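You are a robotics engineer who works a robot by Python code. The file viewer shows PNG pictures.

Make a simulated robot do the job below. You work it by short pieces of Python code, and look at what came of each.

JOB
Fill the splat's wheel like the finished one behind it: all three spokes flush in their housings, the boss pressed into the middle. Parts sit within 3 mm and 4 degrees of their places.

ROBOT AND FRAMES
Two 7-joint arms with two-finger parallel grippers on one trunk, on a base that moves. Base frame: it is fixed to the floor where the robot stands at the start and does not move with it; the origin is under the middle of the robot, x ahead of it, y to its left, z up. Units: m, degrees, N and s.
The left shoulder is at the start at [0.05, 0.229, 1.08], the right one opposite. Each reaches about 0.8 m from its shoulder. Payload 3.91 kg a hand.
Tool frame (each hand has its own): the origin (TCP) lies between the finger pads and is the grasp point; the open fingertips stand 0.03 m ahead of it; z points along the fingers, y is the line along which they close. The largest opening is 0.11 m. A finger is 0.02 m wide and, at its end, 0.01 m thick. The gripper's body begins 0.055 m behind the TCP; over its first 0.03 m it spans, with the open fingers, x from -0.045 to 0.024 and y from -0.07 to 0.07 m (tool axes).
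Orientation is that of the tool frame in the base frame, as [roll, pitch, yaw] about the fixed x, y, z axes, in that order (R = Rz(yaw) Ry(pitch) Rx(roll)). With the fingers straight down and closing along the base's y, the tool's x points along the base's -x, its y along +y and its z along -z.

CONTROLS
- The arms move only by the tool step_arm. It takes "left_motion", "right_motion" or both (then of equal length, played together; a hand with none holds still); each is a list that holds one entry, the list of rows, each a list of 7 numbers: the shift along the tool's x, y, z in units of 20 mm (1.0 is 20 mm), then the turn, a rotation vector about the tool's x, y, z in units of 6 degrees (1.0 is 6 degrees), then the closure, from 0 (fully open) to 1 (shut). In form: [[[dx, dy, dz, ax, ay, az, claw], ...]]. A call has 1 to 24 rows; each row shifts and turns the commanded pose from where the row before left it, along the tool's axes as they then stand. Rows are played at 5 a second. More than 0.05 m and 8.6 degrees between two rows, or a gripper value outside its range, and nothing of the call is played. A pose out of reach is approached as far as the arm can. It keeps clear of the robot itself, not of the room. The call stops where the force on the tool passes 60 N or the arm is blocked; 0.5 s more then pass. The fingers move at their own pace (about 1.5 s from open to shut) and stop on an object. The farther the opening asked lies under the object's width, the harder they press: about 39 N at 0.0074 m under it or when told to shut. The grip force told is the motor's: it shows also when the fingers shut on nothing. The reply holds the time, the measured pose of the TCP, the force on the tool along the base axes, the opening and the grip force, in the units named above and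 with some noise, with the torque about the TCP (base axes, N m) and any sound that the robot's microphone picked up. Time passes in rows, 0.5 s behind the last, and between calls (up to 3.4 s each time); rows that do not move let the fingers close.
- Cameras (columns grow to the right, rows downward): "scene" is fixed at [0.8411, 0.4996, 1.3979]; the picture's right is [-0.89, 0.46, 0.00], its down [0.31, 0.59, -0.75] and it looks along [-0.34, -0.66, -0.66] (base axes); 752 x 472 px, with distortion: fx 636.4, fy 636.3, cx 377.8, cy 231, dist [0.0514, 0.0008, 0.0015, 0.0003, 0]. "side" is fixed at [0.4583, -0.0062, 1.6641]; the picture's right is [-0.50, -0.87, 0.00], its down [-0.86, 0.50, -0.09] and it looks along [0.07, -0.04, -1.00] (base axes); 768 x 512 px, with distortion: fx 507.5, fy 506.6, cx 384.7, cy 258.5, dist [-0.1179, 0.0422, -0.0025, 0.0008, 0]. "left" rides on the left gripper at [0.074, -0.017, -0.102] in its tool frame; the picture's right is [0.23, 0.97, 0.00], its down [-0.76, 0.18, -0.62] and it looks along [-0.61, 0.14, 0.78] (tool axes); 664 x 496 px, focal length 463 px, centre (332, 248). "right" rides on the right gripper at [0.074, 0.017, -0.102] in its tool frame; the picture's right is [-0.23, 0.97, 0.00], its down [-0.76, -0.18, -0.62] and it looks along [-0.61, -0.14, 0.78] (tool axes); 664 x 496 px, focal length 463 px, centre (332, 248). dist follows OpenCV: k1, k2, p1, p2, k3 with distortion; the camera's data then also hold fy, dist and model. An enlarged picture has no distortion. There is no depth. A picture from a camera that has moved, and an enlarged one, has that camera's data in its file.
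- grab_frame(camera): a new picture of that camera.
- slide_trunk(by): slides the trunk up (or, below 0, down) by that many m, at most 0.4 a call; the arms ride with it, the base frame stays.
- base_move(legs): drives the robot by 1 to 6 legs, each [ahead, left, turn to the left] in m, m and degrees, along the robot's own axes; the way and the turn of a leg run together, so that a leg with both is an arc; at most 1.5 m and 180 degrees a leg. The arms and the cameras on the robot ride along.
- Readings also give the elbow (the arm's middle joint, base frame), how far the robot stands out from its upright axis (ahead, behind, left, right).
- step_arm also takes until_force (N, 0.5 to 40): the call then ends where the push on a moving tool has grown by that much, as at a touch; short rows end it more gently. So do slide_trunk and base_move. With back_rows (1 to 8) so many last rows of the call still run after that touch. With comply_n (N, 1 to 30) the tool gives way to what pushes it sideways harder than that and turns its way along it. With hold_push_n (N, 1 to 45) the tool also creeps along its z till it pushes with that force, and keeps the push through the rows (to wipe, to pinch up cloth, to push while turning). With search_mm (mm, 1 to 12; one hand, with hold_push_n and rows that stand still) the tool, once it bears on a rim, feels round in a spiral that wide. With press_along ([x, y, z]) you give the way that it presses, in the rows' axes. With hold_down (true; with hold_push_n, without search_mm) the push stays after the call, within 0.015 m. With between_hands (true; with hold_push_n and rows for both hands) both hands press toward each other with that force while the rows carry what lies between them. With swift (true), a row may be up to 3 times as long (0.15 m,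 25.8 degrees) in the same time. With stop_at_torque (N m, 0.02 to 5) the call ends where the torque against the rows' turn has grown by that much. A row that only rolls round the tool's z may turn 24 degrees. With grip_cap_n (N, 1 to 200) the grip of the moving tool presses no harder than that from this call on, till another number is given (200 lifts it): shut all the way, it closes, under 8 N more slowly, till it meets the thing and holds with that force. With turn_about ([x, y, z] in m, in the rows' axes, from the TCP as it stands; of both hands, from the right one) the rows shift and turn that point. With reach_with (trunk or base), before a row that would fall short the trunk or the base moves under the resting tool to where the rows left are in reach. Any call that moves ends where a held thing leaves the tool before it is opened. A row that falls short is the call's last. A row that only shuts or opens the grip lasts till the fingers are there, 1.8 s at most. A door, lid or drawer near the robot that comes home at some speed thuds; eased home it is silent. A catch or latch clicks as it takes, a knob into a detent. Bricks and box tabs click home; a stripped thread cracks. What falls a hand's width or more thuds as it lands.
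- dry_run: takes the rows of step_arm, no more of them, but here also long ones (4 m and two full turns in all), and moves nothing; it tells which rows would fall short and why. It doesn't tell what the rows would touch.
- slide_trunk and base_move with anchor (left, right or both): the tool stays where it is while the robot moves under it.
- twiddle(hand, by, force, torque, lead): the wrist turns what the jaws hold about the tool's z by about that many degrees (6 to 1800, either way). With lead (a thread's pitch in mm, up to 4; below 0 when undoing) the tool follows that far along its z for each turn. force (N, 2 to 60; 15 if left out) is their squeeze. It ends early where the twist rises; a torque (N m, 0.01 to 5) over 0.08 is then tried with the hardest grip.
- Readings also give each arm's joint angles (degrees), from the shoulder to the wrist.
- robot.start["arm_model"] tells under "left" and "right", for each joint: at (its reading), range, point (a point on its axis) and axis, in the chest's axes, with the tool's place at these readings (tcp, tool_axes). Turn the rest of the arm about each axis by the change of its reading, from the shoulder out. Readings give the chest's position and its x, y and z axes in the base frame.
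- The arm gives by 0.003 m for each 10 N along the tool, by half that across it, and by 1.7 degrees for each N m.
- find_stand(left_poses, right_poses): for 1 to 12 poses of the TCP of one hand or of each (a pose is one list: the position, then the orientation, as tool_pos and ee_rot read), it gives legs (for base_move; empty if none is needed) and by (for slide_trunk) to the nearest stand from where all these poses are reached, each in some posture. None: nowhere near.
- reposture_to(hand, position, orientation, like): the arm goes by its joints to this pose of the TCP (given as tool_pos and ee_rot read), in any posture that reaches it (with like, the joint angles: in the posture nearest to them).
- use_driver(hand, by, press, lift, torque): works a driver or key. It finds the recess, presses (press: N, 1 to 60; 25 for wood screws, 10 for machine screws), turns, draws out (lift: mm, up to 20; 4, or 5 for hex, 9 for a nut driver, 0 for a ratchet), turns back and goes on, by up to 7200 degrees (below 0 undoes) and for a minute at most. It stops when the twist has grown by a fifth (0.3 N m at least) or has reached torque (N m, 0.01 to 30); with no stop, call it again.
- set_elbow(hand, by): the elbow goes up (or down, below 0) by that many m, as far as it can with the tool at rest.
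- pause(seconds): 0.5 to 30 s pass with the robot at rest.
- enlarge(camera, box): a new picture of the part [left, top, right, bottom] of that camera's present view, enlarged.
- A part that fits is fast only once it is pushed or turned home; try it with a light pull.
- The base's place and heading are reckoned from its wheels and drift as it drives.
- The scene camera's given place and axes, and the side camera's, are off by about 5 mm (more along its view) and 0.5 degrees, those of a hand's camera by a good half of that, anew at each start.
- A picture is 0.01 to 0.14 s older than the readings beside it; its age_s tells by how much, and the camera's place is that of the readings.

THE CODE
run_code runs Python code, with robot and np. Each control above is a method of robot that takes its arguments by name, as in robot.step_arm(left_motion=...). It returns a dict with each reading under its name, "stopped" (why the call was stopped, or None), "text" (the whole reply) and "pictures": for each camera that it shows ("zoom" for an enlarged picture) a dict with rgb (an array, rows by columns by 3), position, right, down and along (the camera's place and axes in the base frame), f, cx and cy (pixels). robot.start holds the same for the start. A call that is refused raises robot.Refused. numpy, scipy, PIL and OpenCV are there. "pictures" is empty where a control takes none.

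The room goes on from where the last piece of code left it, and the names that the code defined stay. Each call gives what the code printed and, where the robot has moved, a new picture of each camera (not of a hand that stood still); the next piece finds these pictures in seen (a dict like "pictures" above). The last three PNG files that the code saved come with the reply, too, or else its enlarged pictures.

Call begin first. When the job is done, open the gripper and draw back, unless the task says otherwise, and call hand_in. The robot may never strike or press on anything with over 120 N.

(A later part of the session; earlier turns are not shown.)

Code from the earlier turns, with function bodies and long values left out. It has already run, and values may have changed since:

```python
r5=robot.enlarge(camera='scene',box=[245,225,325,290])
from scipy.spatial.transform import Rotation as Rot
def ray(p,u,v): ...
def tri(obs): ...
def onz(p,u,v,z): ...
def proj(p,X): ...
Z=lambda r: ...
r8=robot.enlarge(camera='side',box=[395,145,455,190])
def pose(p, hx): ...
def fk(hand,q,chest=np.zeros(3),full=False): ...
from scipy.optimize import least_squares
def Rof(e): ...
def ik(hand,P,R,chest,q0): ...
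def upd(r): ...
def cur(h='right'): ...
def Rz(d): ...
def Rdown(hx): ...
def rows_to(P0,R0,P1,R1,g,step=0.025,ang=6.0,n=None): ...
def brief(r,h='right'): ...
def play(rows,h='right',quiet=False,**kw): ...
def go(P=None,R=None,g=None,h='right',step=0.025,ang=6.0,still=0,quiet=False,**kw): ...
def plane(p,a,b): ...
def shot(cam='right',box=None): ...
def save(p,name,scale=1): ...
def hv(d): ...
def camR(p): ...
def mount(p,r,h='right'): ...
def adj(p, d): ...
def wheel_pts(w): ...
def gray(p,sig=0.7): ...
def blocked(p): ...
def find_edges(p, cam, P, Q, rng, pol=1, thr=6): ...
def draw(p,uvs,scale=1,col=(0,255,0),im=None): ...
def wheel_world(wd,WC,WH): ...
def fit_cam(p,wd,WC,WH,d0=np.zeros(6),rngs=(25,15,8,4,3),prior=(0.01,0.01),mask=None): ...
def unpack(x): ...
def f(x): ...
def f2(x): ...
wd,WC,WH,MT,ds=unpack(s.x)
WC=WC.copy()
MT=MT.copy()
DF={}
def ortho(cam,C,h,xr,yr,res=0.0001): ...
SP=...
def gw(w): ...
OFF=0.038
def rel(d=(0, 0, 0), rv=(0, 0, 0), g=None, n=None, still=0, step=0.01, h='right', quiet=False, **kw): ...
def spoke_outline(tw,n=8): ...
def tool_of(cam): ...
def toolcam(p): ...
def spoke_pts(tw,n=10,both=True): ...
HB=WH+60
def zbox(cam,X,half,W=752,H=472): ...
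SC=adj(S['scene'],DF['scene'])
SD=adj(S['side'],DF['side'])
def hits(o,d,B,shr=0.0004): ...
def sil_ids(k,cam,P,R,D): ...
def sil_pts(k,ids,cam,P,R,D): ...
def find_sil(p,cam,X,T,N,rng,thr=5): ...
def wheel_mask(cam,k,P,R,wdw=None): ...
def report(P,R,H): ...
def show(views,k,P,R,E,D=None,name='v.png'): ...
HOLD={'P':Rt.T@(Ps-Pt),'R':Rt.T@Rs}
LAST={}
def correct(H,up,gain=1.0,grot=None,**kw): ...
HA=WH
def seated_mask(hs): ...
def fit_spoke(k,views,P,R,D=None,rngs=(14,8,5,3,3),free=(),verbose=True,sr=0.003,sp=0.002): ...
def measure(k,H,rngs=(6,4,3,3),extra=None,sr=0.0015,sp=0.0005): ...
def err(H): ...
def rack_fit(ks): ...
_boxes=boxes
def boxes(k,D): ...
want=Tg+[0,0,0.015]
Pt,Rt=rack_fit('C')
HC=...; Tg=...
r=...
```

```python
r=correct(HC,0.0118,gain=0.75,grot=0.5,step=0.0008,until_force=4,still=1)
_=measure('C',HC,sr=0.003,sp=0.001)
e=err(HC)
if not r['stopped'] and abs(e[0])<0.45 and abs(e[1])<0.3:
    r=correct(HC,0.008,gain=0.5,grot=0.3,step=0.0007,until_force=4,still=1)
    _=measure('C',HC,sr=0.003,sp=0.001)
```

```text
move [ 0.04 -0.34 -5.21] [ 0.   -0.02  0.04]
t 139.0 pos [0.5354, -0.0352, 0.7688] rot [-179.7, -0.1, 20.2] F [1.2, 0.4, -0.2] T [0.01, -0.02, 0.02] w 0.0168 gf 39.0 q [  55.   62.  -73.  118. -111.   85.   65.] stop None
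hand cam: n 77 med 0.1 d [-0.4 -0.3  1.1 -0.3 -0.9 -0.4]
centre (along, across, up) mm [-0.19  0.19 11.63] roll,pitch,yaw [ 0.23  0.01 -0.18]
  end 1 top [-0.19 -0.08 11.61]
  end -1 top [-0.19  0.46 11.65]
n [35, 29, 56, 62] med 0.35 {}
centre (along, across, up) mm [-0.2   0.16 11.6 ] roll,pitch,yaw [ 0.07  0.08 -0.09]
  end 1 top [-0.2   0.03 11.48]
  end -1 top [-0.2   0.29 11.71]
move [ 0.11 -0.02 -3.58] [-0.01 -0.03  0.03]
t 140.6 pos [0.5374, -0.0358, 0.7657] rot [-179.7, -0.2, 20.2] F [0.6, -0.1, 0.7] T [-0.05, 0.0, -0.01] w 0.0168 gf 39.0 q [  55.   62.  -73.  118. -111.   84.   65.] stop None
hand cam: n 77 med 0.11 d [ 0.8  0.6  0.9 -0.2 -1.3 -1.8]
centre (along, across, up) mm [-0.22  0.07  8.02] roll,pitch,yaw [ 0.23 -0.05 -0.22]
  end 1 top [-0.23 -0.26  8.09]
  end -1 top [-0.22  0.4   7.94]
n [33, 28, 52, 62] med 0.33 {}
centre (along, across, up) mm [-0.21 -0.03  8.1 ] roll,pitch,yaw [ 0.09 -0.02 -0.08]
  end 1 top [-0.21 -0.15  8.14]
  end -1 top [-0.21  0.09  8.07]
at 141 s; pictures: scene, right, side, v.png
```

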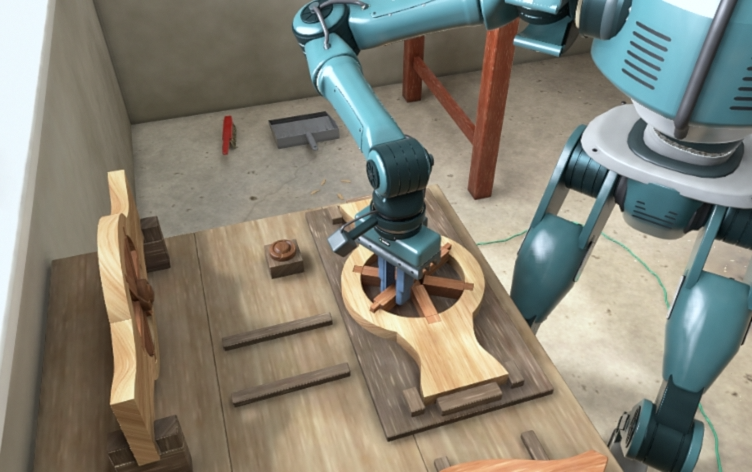

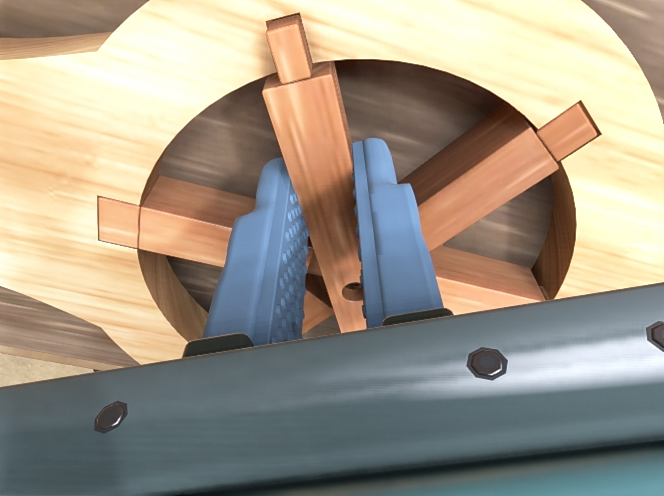

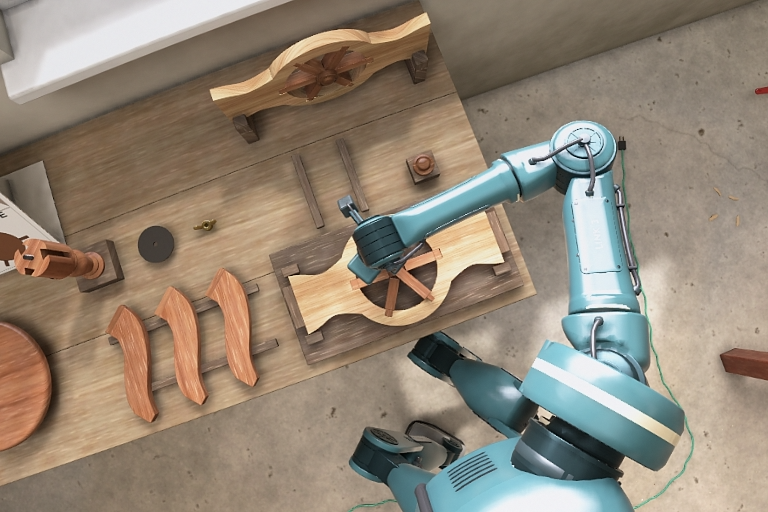

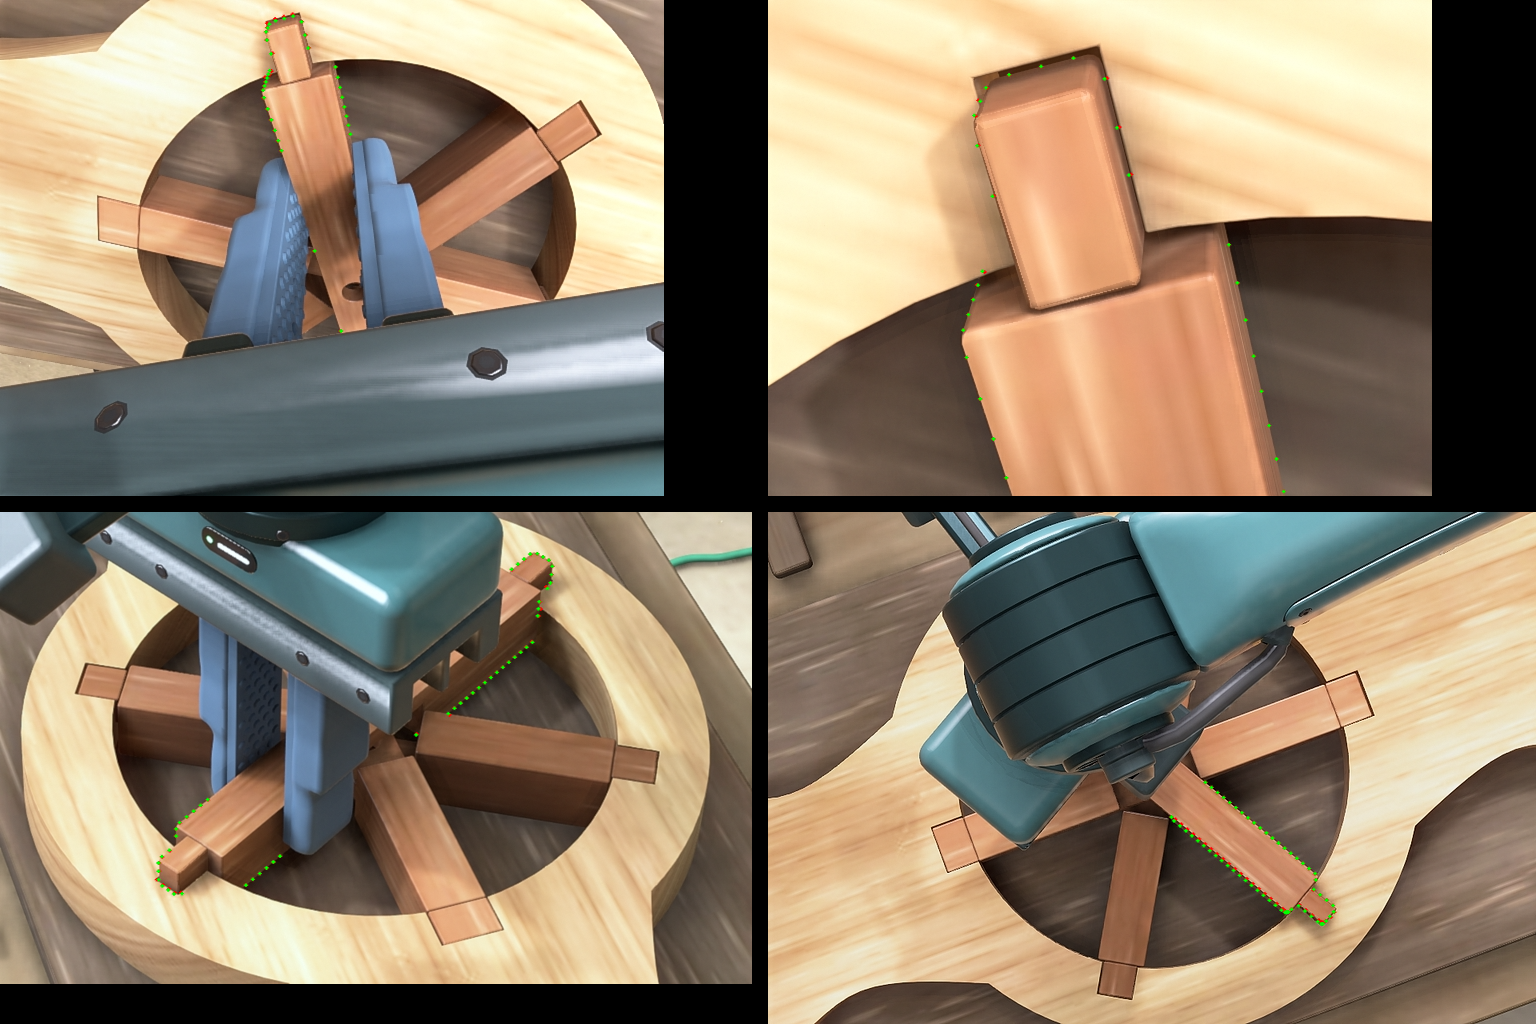

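```python
r=rel([0,0,-0.0105],step=0.0007,until_force=7)
_=measure('C',HC,sr=0.003,sp=0.001)
```

```text
t 144.6 pos [0.5358, -0.0354, 0.757] rot [-179.7, -0.1, 20.2] F [-0.3, -0.2, 0.6] T [-0.04, 0.02, -0.01] w 0.0168 gf 39.6 q [  54.   61.  -74.  118. -112.   84.   65.] stop stopped in row 15 (right hand): the force on the tool changed by as much as was asked; the commanded pose now lies on the row's line, as far along as the tool got
hand cam: n 74 med 0.12 d [-0.4 -0.2  0.9  1.1 -1.   0.1]
centre (along, across, up) mm [-0.21  0.01  0.54] roll,pitch,yaw [ 0.21  0.02 -0.2 ]
  end 1 top [-0.21 -0.3   0.52]
  end -1 top [-0.21  0.32  0.57]
n [27, 15, 36, 62] med 0.49 {}
centre (along, across, up) mm [-0.61 -0.1   0.43] roll,pitch,yaw [ 0.08  0.03 -0.01]
  end 1 top [-0.61 -0.12  0.38]
  end -1 top [-0.61 -0.08  0.48]
at 145 s; pictures: scene, right, side, v.png
```

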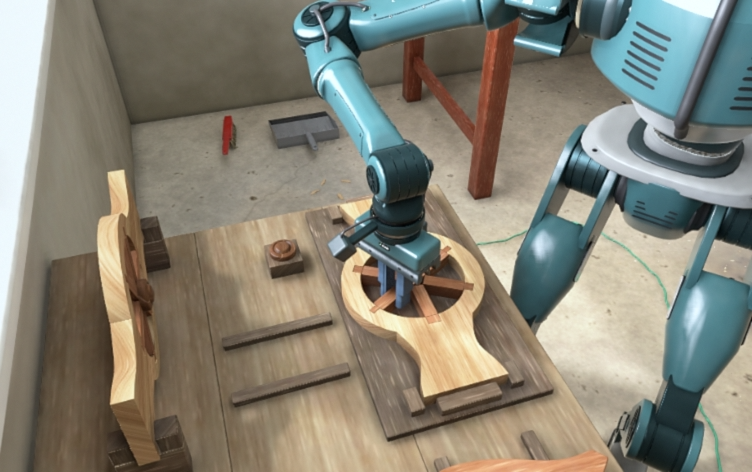

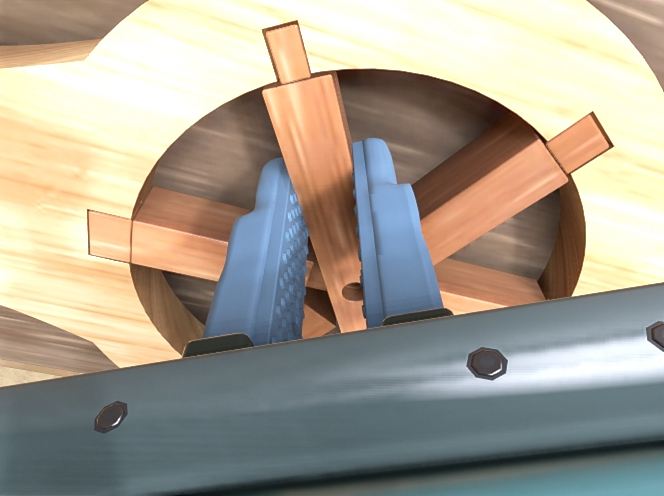

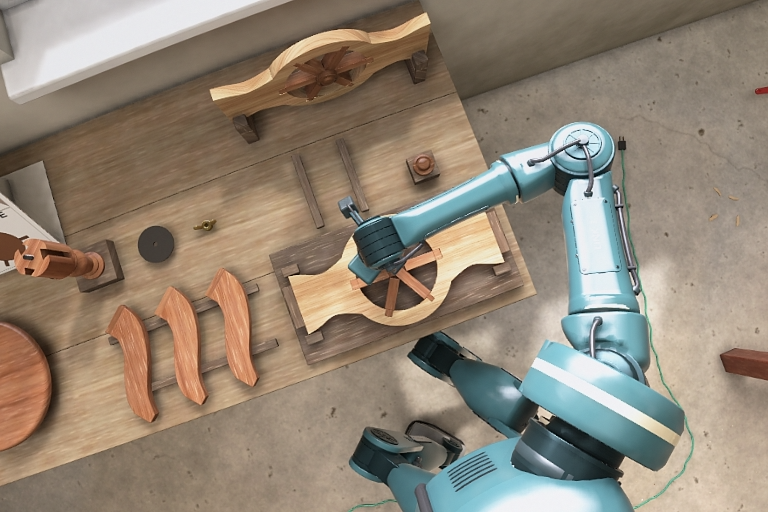

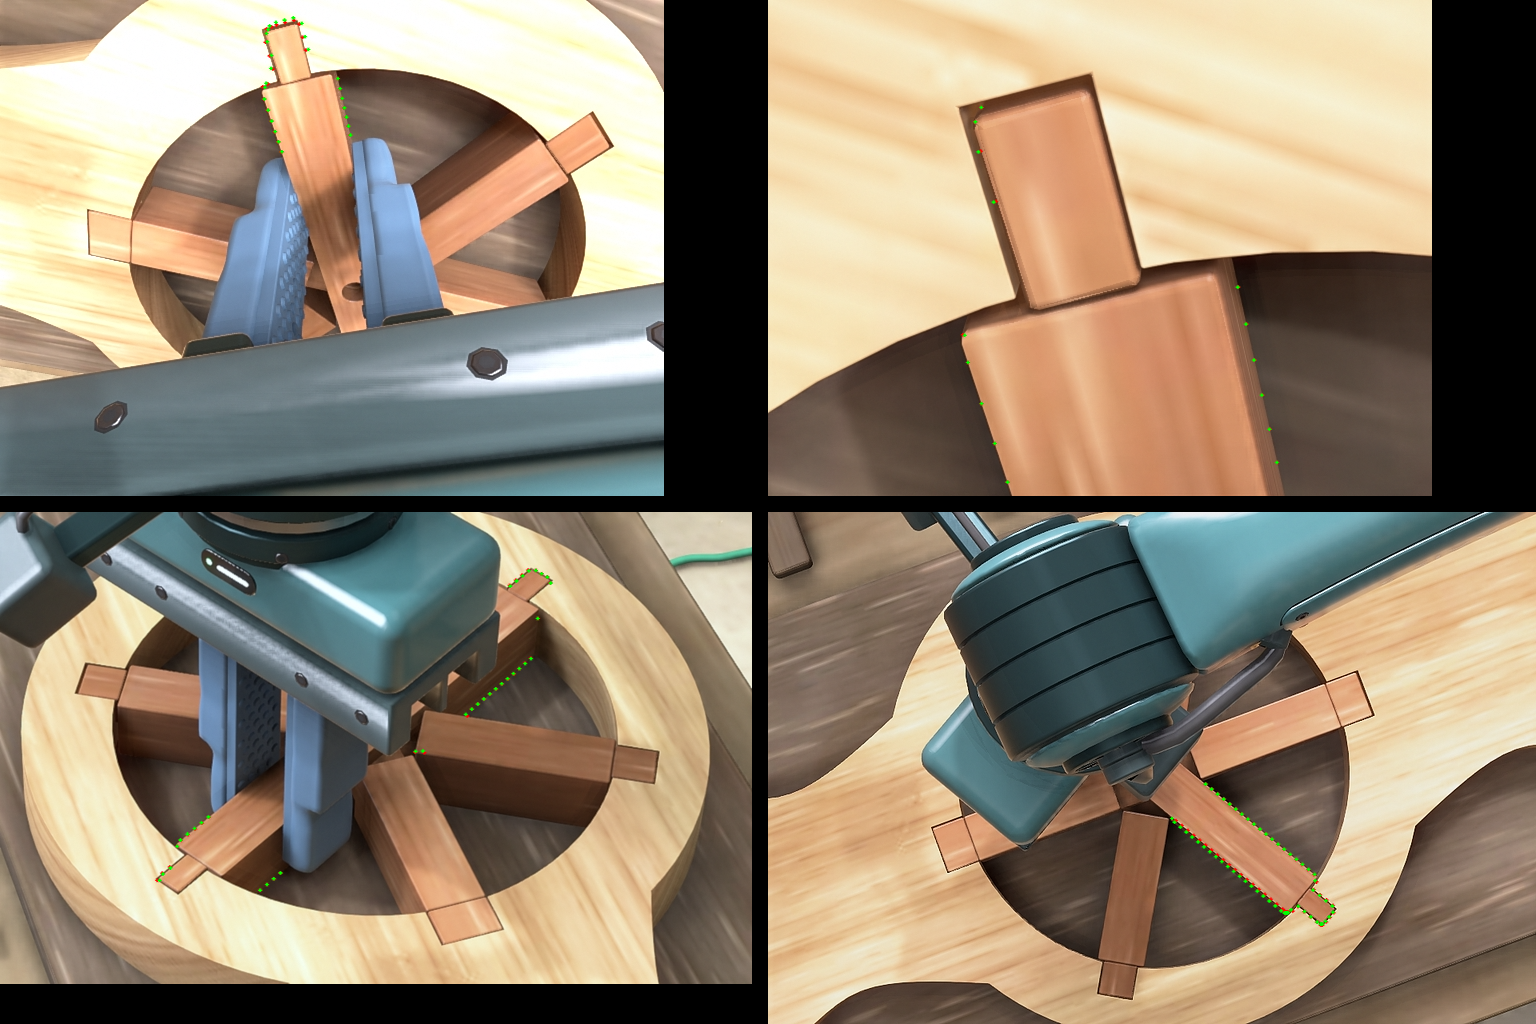

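```python
r=play([[0,0,0,0,0,0,gw(0.0245)]]*2)
r=rel([0,0,0.024],step=0.004,until_force=6)
r=rel([0,0,0.036],step=0.012)
BC=np.array([0.6452,-0.1897,0.748])
r=go([BC[0],BC[1],0.82],Rdown(80.2),g=gw(0.062),step=0.02,ang=5)
r=go([BC[0],BC[1],0.80],Rdown(80.2),step=0.007,still=2)
tw_=shot('side',zbox(SD,WC,80,768,512));tc=shot('side',zbox(SD,WC,24,768,512));sw=shot('scene',zbox(SC,WC,78))
hb=shot('right');u,v=proj(adj(hb,MT),BC)[0];hbz=shot('right',[u-90,v-67,u+90,v+67])
save(np.hstack([tw_['rgb'],tc['rgb']]),'a.png');save(sw,'b.png');save(hbz,'c.png')
```

```text
t 145.1 pos [0.5358, -0.0355, 0.757] rot [-179.7, -0.1, 20.2] F [0.4, 0.1, 0.5] T [0.0, 0.02, 0.03] w 0.0249 gf 0.1 q [  54.   61.  -74.  118. -112.   84.   65.] stop None
t 146.7 pos [0.5353, -0.0343, 0.7808] rot [-179.7, -0.1, 20.2] F [-0.5, -0.2, 0.1] T [-0.02, -0.04, 0.02] w 0.0249 gf 0.2 q [  56.   62.  -72.  120. -109.   86.   65.] stop None
t 147.8 pos [0.5369, -0.036, 0.8173] rot [-179.7, -0.1, 20.2] F [-0.1, 1.0, 0.0] T [0.02, -0.02, -0.02] w 0.0249 gf 0.1 q [  60.   63.  -69.  122. -105.   91.   66.] stop None
t 150.8 pos [0.6438, -0.1889, 0.8203] rot [-179.8, 0.2, 80.4] F [0.0, 0.1, -0.3] T [0.02, 0.01, -0.03] w 0.062 gf 0.0 q [ 58.  82. -67. 103. -96.  83. -29.] stop None
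t 151.9 pos [0.6457, -0.1899, 0.7997] rot [-180.0, -0.2, 80.4] F [0.2, -0.1, 0.1] T [0.0, -0.02, 0.0] w 0.062 gf 0.1 q [ 56.  81. -68. 102. -98.  79. -29.] stop None
at 152 s; pictures: scene, right, side, a.png, b.png, c.png
```

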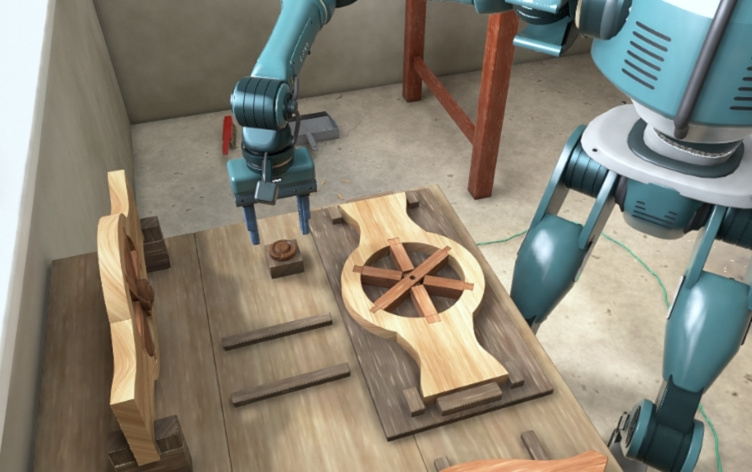

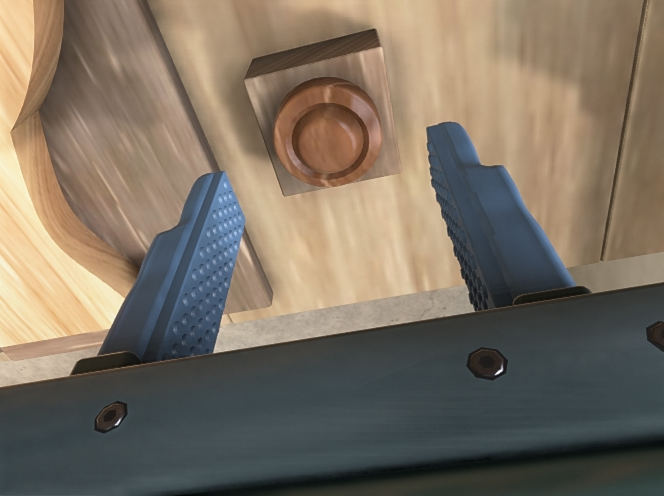

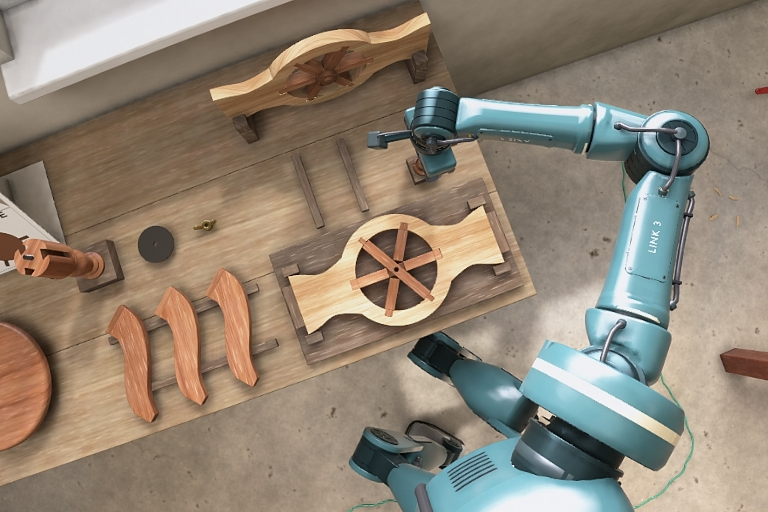

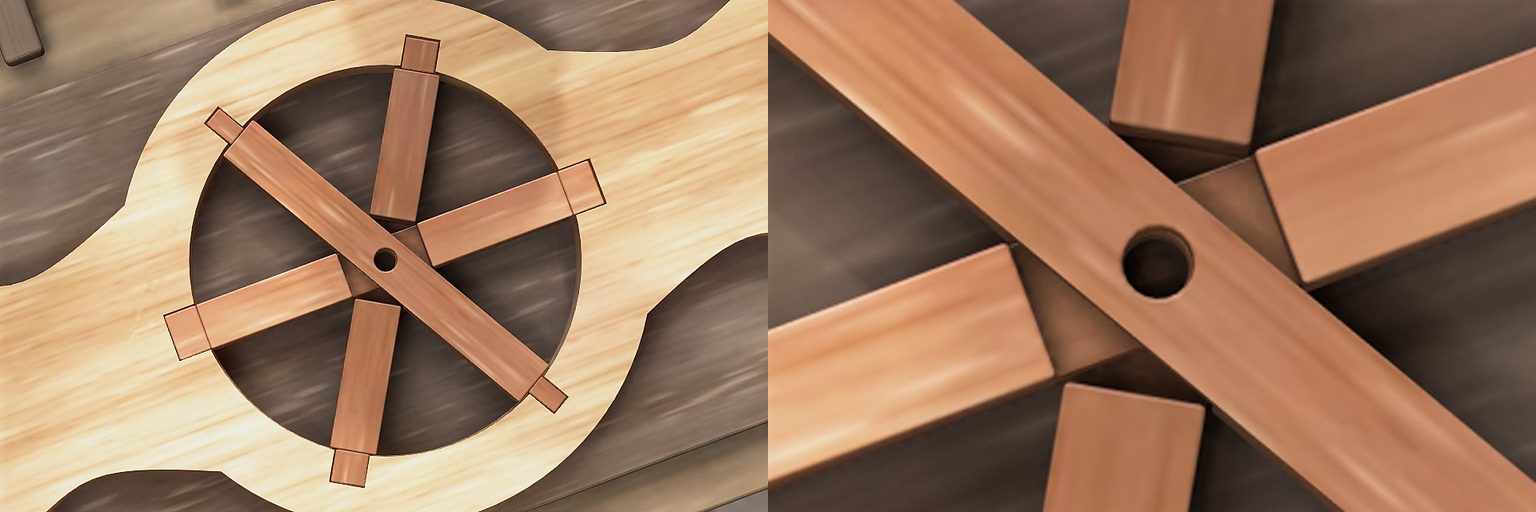

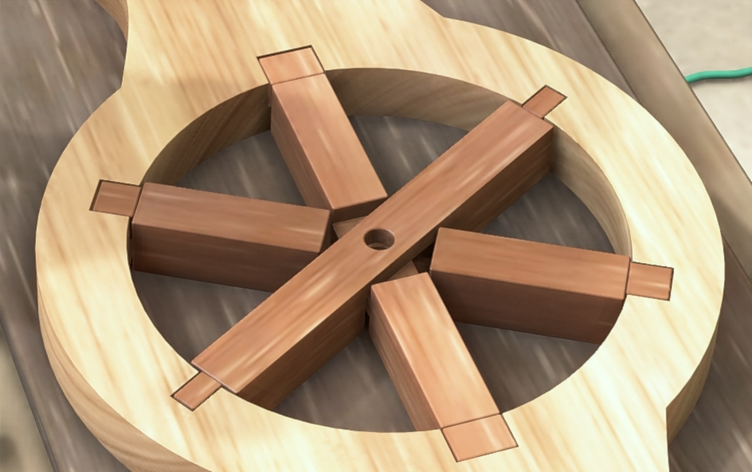

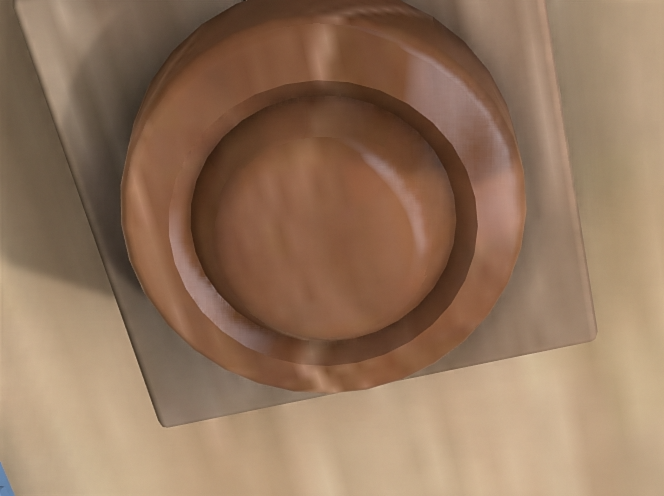

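```python
b_sd,b_sc=adj(Z(r8),DF['side']),adj(Z(r5),DF['scene'])
for a_,b_ in (((275,421),(502,256)),((172,153),(268,308)),((451,52),(222,148)),((554,322),(454,101))): print('block',tri([(b_sd,*a_),(b_sc,*b_)]))
def circ(C,r,z,n=48):
    a=np.linspace(0,2*np.pi,n,endpoint=False);return np.c_[C[0]+r*np.cos(a),C[1]+r*np.sin(a),np.full(n,z)]
def fit_circle(obs,x0):
    def f(x):
        return np.concatenate([[np.linalg.norm(onz(cam,u,v,x[2])[:2]-x[:2])-x[3] for u,v in uv] for cam,uv in obs])
    s=least_squares(f,x0,x_scale=1e-3);return s.x,np.abs(s.fun).max()
print('groove top',fit_circle([(b_sd,[(366,129),(277,214),(453,210),(303,153),(430,155)]),(b_sc,[(284,163),(430,158),(357,111),(357,210),(305,128)])],[0.645,-0.19,0.745,0.014]))
ims=[]
for p,cam in ((Z(r8),b_sd),(Z(r5),b_sc)):
    im=draw(p,proj(cam,circ(BC,0.019,0.735)));im=draw(p,proj(cam,circ(BC,0.019,0.744)),col=(0,0,255),im=im);ims.append(im[:472,:752])
save(np.hstack(ims),'v.png')
tcc=adj(tc,DF['side']);print('hole',fit_circle([(tcc,[(354,262),(426,262),(390,226),(390,298)]),(adj(sw,DF['scene']),[(364,239),(395,239),(379,228),(379,250)])],[*WC,0.0045]),WC)
```

```text
block (array([ 0.6257, -0.1616,  0.7344]), [0.11, 0.11])
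block (array([ 0.6739, -0.1697,  0.7342]), [0.1, 0.1])
block (array([ 0.6655, -0.219 ,  0.7343]), [0.11, 0.11])
block (array([ 0.6167, -0.2102,  0.7345]), [0.31, 0.31])
groove top (array([ 0.6455, -0.1896,  0.7468,  0.015 ]), np.float64(0.0004467676278210927))
hole (array([ 0.501 , -0.0477,  0.7418,  0.0046]), np.float64(8.715708299532679e-05)) [ 0.5016 -0.0476  0.7424]
at 152 s; pictures: v.png
```

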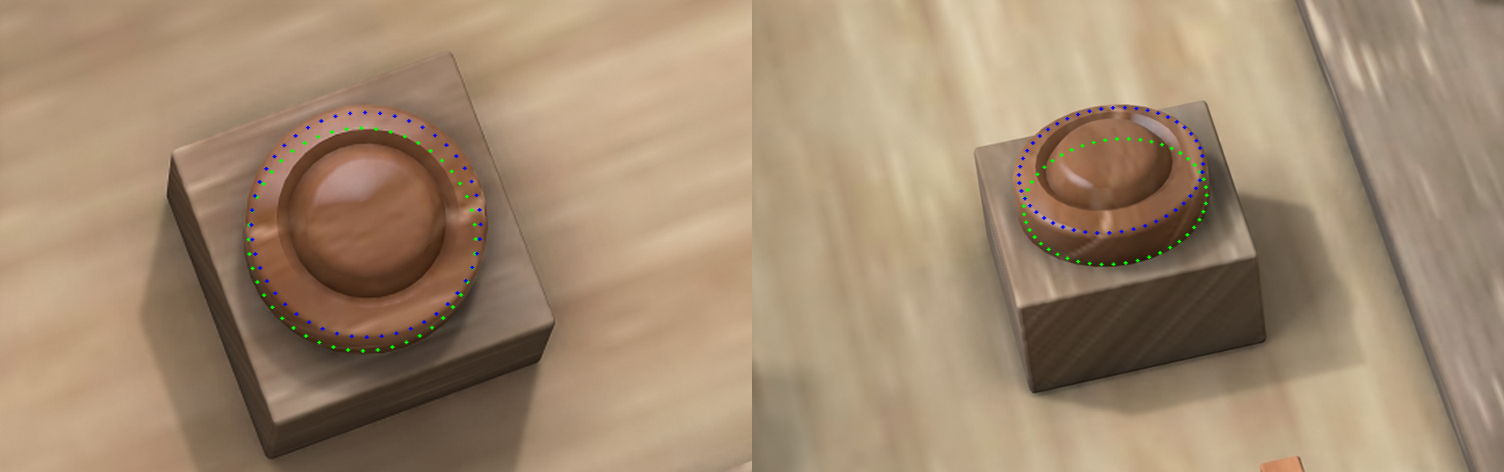

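```python
BC=np.array([0.6453,-0.1897,0.7343])
def ring_edges(p,cam,C,R,r,z,rng,n=60,pol=0,thr=3):
    a=np.linspace(0,2*np.pi,n,endpoint=False);Q=np.c_[np.cos(a),np.sin(a),0*a]
    P=(Q*r+[0,0,z])@R.T+C
    e,nn,ok=find_edges(p,cam,P,Q@R.T,rng,pol=pol,thr=thr);return Q,e,nn,ok
cam=adj(hbz,MT)
x,res=fit_circle([(cam,[(169,220),(477,220),(325,80),(322,366),(215,120),(432,120)])],[0.645,-0.19,0.7468,0.015]);print(x,res)
pts=np.array([onz(cam,u,v,0.7468) for u,v in [(169,220),(477,220),(325,80),(322,366)]])
c=least_squares(lambda x:np.linalg.norm(pts[:,:2]-x[:2],axis=1)-x[2],[0.645,-0.19,0.015]).x;print(c)
Pt,Rt=tool_of(cam);print(Pt,Rot.from_matrix(Rt).as_euler('xyz',degrees=True))
d=np.array([c[0]-Pt[0],c[1]-Pt[1],-0.026]);print(d)
r=rel(d,rv=np.degrees(Rot.from_matrix(Rdown(80.3)@Rt.T).as_rotvec())*0.5,step=0.004,until_force=5,still=1)
hb=shot('right');hbz=shot('right',[225,85,425,235]);sb=shot('scene',zbox(SC,BC+[0,0,0.01],40))
save(hbz,'a.png');save(sb,'b.png')
```

```text
[ 0.6747 -0.1192  0.9009  0.    ] 5.755676312494335e-09
[ 0.6449 -0.188   0.0151]
[ 0.6455 -0.1892  0.8004] [179.9119  -0.1987  80.2975]
[-0.0006  0.0011 -0.026 ]
t 153.7 pos [0.6457, -0.1891, 0.7737] rot [-180.0, -0.2, 80.4] F [0.2, 0.4, -0.2] T [0.02, -0.01, -0.04] w 0.062 gf 0.1 q [ 53.  80. -69. 101. -99.  76. -29.] stop None
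at 154 s; pictures: scene, right, side, a.png, b.png
```

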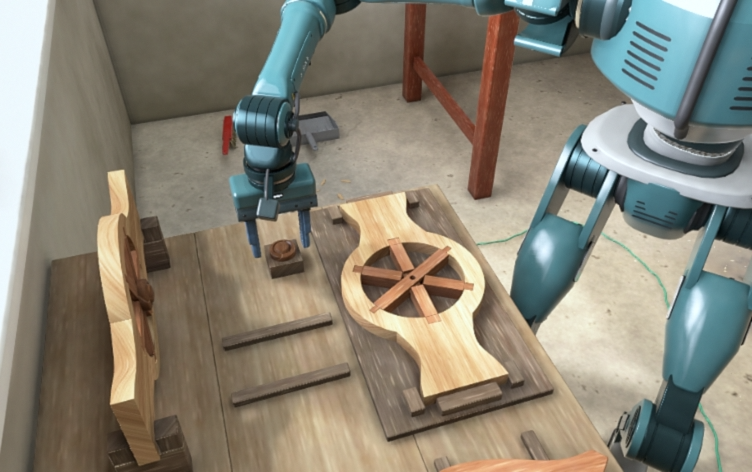

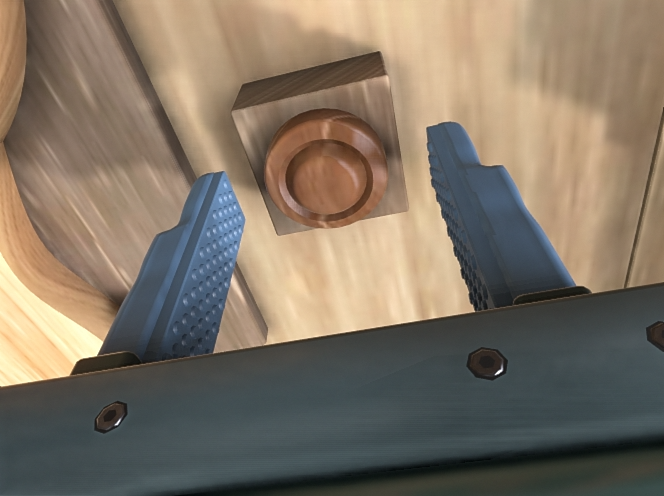

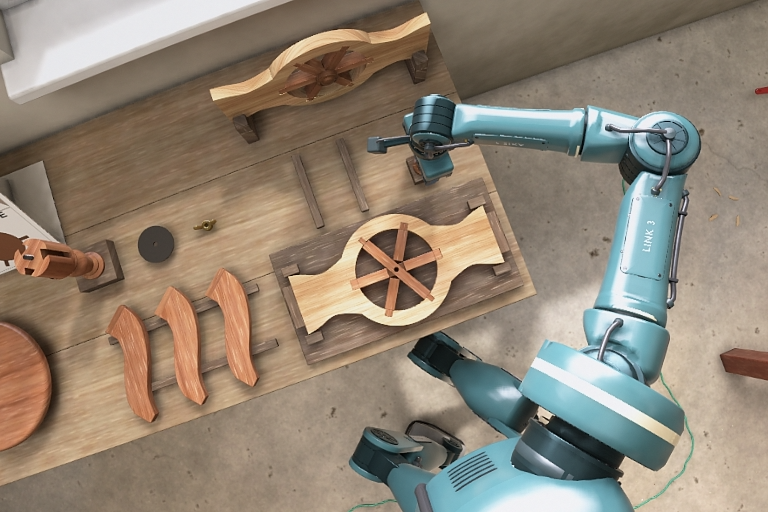

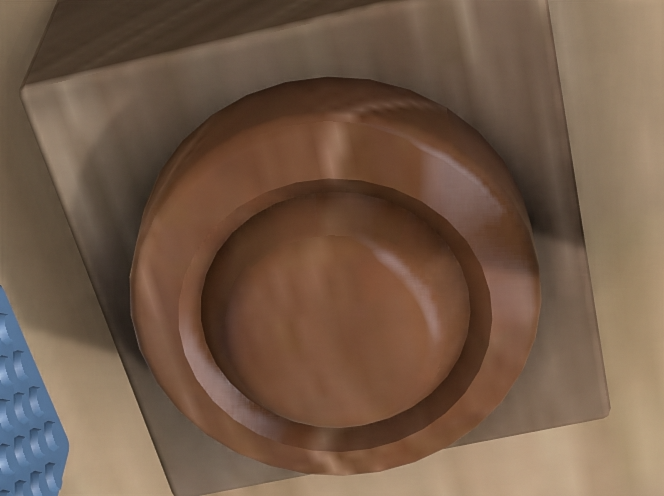

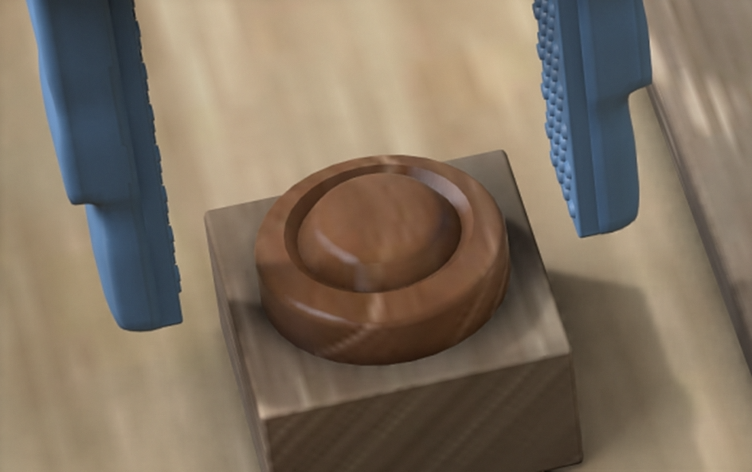

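```python
Xb=np.array([[0.6257,-0.1616,0.7343],[0.6739,-0.1697,0.7343],[0.6655,-0.219,0.7343],[0.6169,-0.2104,0.7343]])
Ub=np.array([(231.5,111),(389,73.5),(408.5,210),(276.5,235)])
s_=least_squares(lambda d:np.r_[(proj(adj(hb,MT+d),Xb)-Ub).ravel(),d[:3]/0.0015,d[3:]/0.0015],np.zeros(6),x_scale=1e-3)
print(s_.x*1000,s_.fun[:8].round(1))
Pt,Rt=tool_of(adj(hb,MT+s_.x));print(Pt,Rot.from_matrix(Rt).as_euler('xyz',degrees=True))
cam=adj(hbz,MT+s_.x)
pts=np.array([onz(cam,u,v,0.7468) for u,v in [(179,315),(492,315),(335,179),(332,451)]])
c=least_squares(lambda x:np.linalg.norm(pts[:,:2]-x[:2],axis=1)-x[2],[0.645,-0.19,0.015]).x;print(c)
d=np.array([(c[0]-Pt[0])*0.7,(c[1]-Pt[1])*0.7,0.7343+0.0018+0.0298-Pt[2]]);print(d*1000)
r=rel(d,step=0.002,until_force=5,still=1)
r=play([[0,0,0,0,0,0,gw(0.046)]]*2)
hb=shot('right');hbz=shot('right',[225,100,425,250]);sb=shot('scene',zbox(SC,BC+[0,0,0.01],40))
save(hbz,'a.png');save(sb,'b.png')
```

```text
[ 1.0384  0.7722  2.7296 -0.2249  0.59   -0.445 ] [ 0.2 -0.1 -1.7  0.1  0.4  0.2  1.6 -0. ]
[ 0.6464 -0.1912  0.7729] [179.8291  -0.2054  80.2902]
[ 0.6454 -0.19    0.0149]
[-0.673   0.8351 -7.0243]
t 154.9 pos [0.6462, -0.1886, 0.7671] rot [-180.0, -0.2, 80.4] F [0.3, 0.4, -0.5] T [0.0, 0.0, 0.02] w 0.062 gf 0.1 q [  53.   79.  -70.  100. -100.   75.  -29.] stop None
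t 155.7 pos [0.6461, -0.1883, 0.7667] rot [179.6, 0.0, 80.3] F [-0.5, 0.5, 0.0] T [0.03, 0.02, 0.0] w 0.0454 gf 0.1 q [  52.   79.  -70.  101. -100.   75.  -29.] stop None
at 156 s; pictures: scene, right, side, a.png, b.png
```

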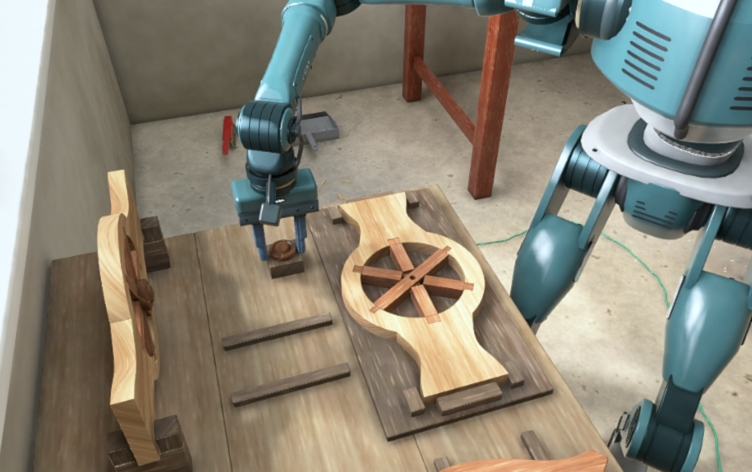

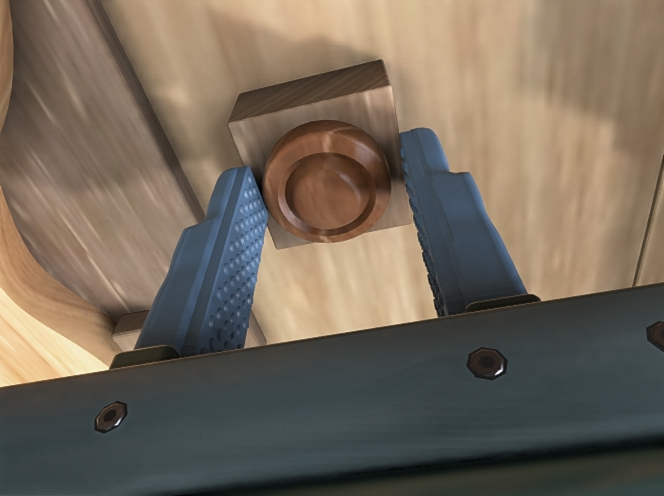

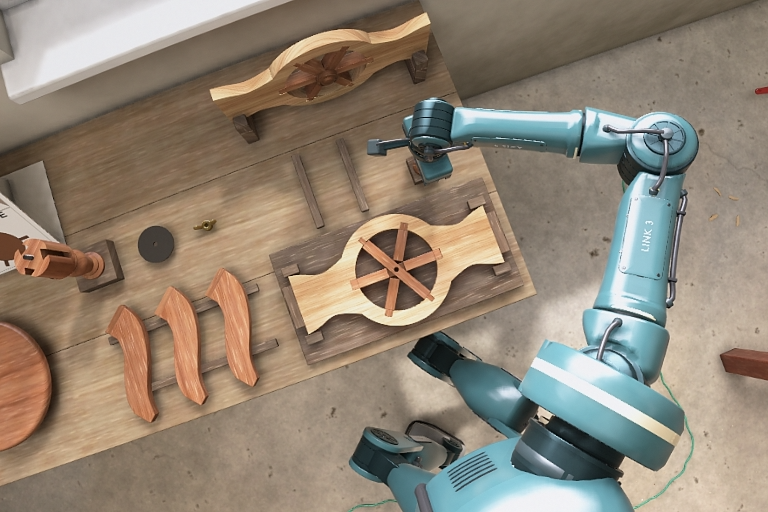

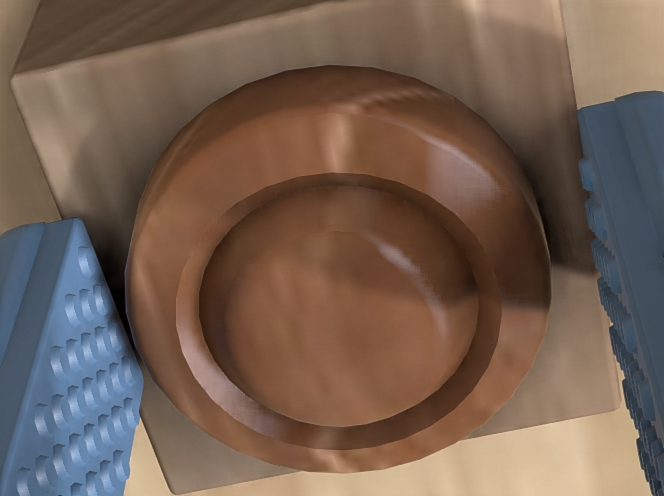

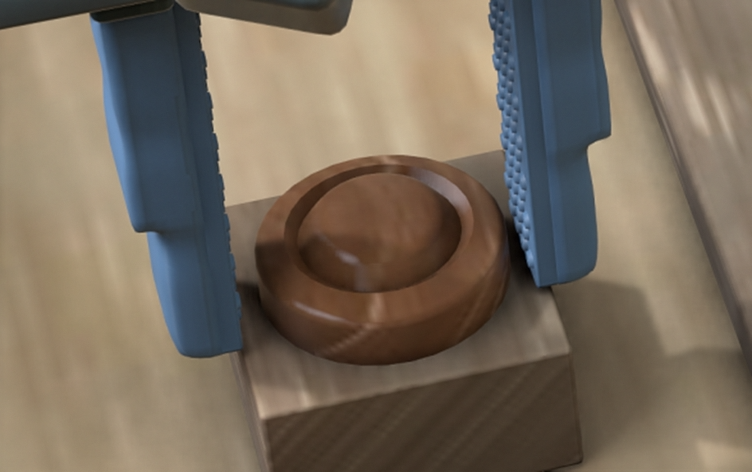

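```python
def boss_in_tool(p,X0,rngs=(14,8,4,3),Rb=np.diag([1,-1,-1.])):
    # groove's two circles; X0: centre of the groove's upper circle in the tool frame
    cam=toolcam(p);X=np.array(X0,float);prm=np.array(GRV,float)
    for rng in rngs:
        E=[ring_edges(p,cam,X,Rb,r_,z_,rng,thr=1.5) for r_,z_ in ((0.015,0),(prm[0],prm[1]))]
        def f(x):
            return np.concatenate([((proj(cam,(Q[ok]*r_+[0,0,z_])@Rb.T+x[:3])-e[ok])*n[ok]).sum(1) for (Q,e,n,ok),(r_,z_) in zip(E,((0.015,0),(x[3],x[4])))])
        s=least_squares(f,np.r_[X,prm],loss='cauchy',f_scale=max(.5,rng/5),x_scale=1e-3);X=s.x[:3];prm=s.x[3:]
    save(draw(p,np.vstack([proj(cam,(Q*r_+[0,0,z_])@Rb.T+X) for (Q,e,n,ok),(r_,z_) in zip(E,((0.015,0),prm))])),'v.png')
    print('boss in tool mm',(X*1000).round(2),prm*1000,'med',np.median(np.abs(s.fun)).round(2))
    return X,prm
GRV=(0.0131,-0.002)
cam=toolcam(hbz)
def bp(cam,uv,z): return np.array([onz(cam,u,v,z) for u,v in uv])
pts=bp(cam,[(176,310),(502,310),(340,173),(337,450)],0.0195);c=least_squares(lambda x:np.linalg.norm(pts[:,:2]-x[:2],axis=1)-x[2],[0,0,0.015]).x;print(c*1000)
X,prm=boss_in_tool(hbz,[c[0],c[1],0.0195],rngs=(6,4,3))
print('finger corners',bp(toolcam(hb),[(247,166),(400,134)],0.03)*1000)
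```

```text
[-0.1433 -1.1232 15.0223]
boss in tool mm [ 0.02 -1.18 19.36] [12.9896 -1.4671] med 0.32
finger corners [[ 10.4369 -24.6669  30.    ]
 [ 10.059   23.9259  30.    ]]
at 156 s; pictures: v.png
```

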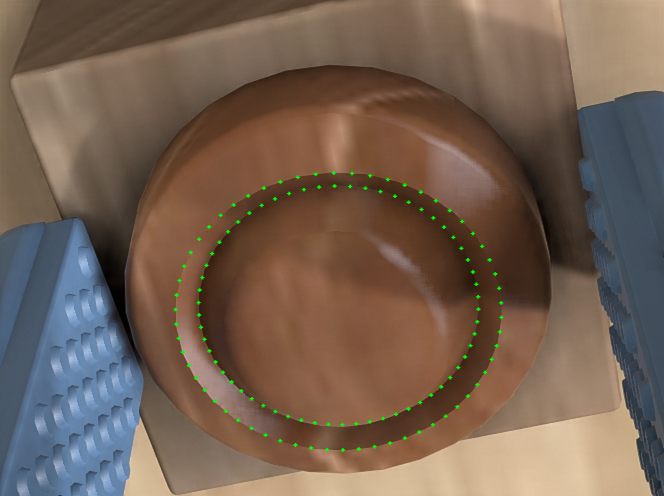

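```python
GRV=(0.013,-0.0015)
r=rel([-0.0005,0.0001,-0.0004],n=2,still=1)
r=play([[0,0,0,0,0,0,gw(0.041)]])
r=play([[0,0,0,0,0,0,1.0]]*3)
hbz=shot('right',[225,100,425,250]);X,prm=boss_in_tool(hbz,[0,-0.0003,0.019])
Rgrip=cur()[1].copy()
r=rel([0,0,0.012],step=0.0015,until_force=10)
if not r['stopped']: r=rel([0,0,0.02],step=0.0025,until_force=10)
hbz=shot('right',[225,100,425,250]);X,prm=boss_in_tool(hbz,X)
sb=shot('scene',zbox(SC,BC+[0,0,0.025],45));save(sb,'b.png')
```

```text
t 156.6 pos [0.6447, -0.1886, 0.7663] rot [179.6, 0.1, 80.3] F [0.6, 0.1, -1.0] T [-0.04, 0.02, 0.02] w 0.0453 gf 0.1 q [  52.   79.  -70.  101. -100.   75.  -29.] stop None
t 157.2 pos [0.6447, -0.1886, 0.7663] rot [179.6, 0.1, 80.3] F [-0.9, -0.4, 0.0] T [-0.02, 0.04, 0.01] w 0.0406 gf 0.0 q [  52.   79.  -70.  101. -100.   75.  -29.] stop None
t 158.2 pos [0.6447, -0.1886, 0.7663] rot [179.6, 0.1, 80.3] F [0.0, -0.5, -0.7] T [0.02, -0.01, -0.02] w 0.0384 gf 38.8 q [  52.   79.  -70.  101. -100.   75.  -29.] stop None
boss in tool mm [-0.13 -0.02 18.64] [12.9934 -1.4732] med 0.34
t 160.1 pos [0.6443, -0.1881, 0.7778] rot [179.5, 0.1, 80.3] F [0.0, -1.3, -0.9] T [-0.07, 0.0, 0.01] w 0.0384 gf 39.5 q [  53.   80.  -69.  102. -100.   76.  -28.] stop None
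t 162.1 pos [0.644, -0.1882, 0.7993] rot [179.4, -0.1, 80.4] F [0.7, 0.3, -0.1] T [-0.02, 0.0, 0.02] w 0.0384 gf 38.5 q [ 55.  81. -67. 103. -98.  79. -29.] stop None
boss in tool mm [-0.11 -0.02 18.6 ] [12.9911 -1.4756] med 0.32
at 162 s; pictures: scene, right, side, v.png, b.png
```

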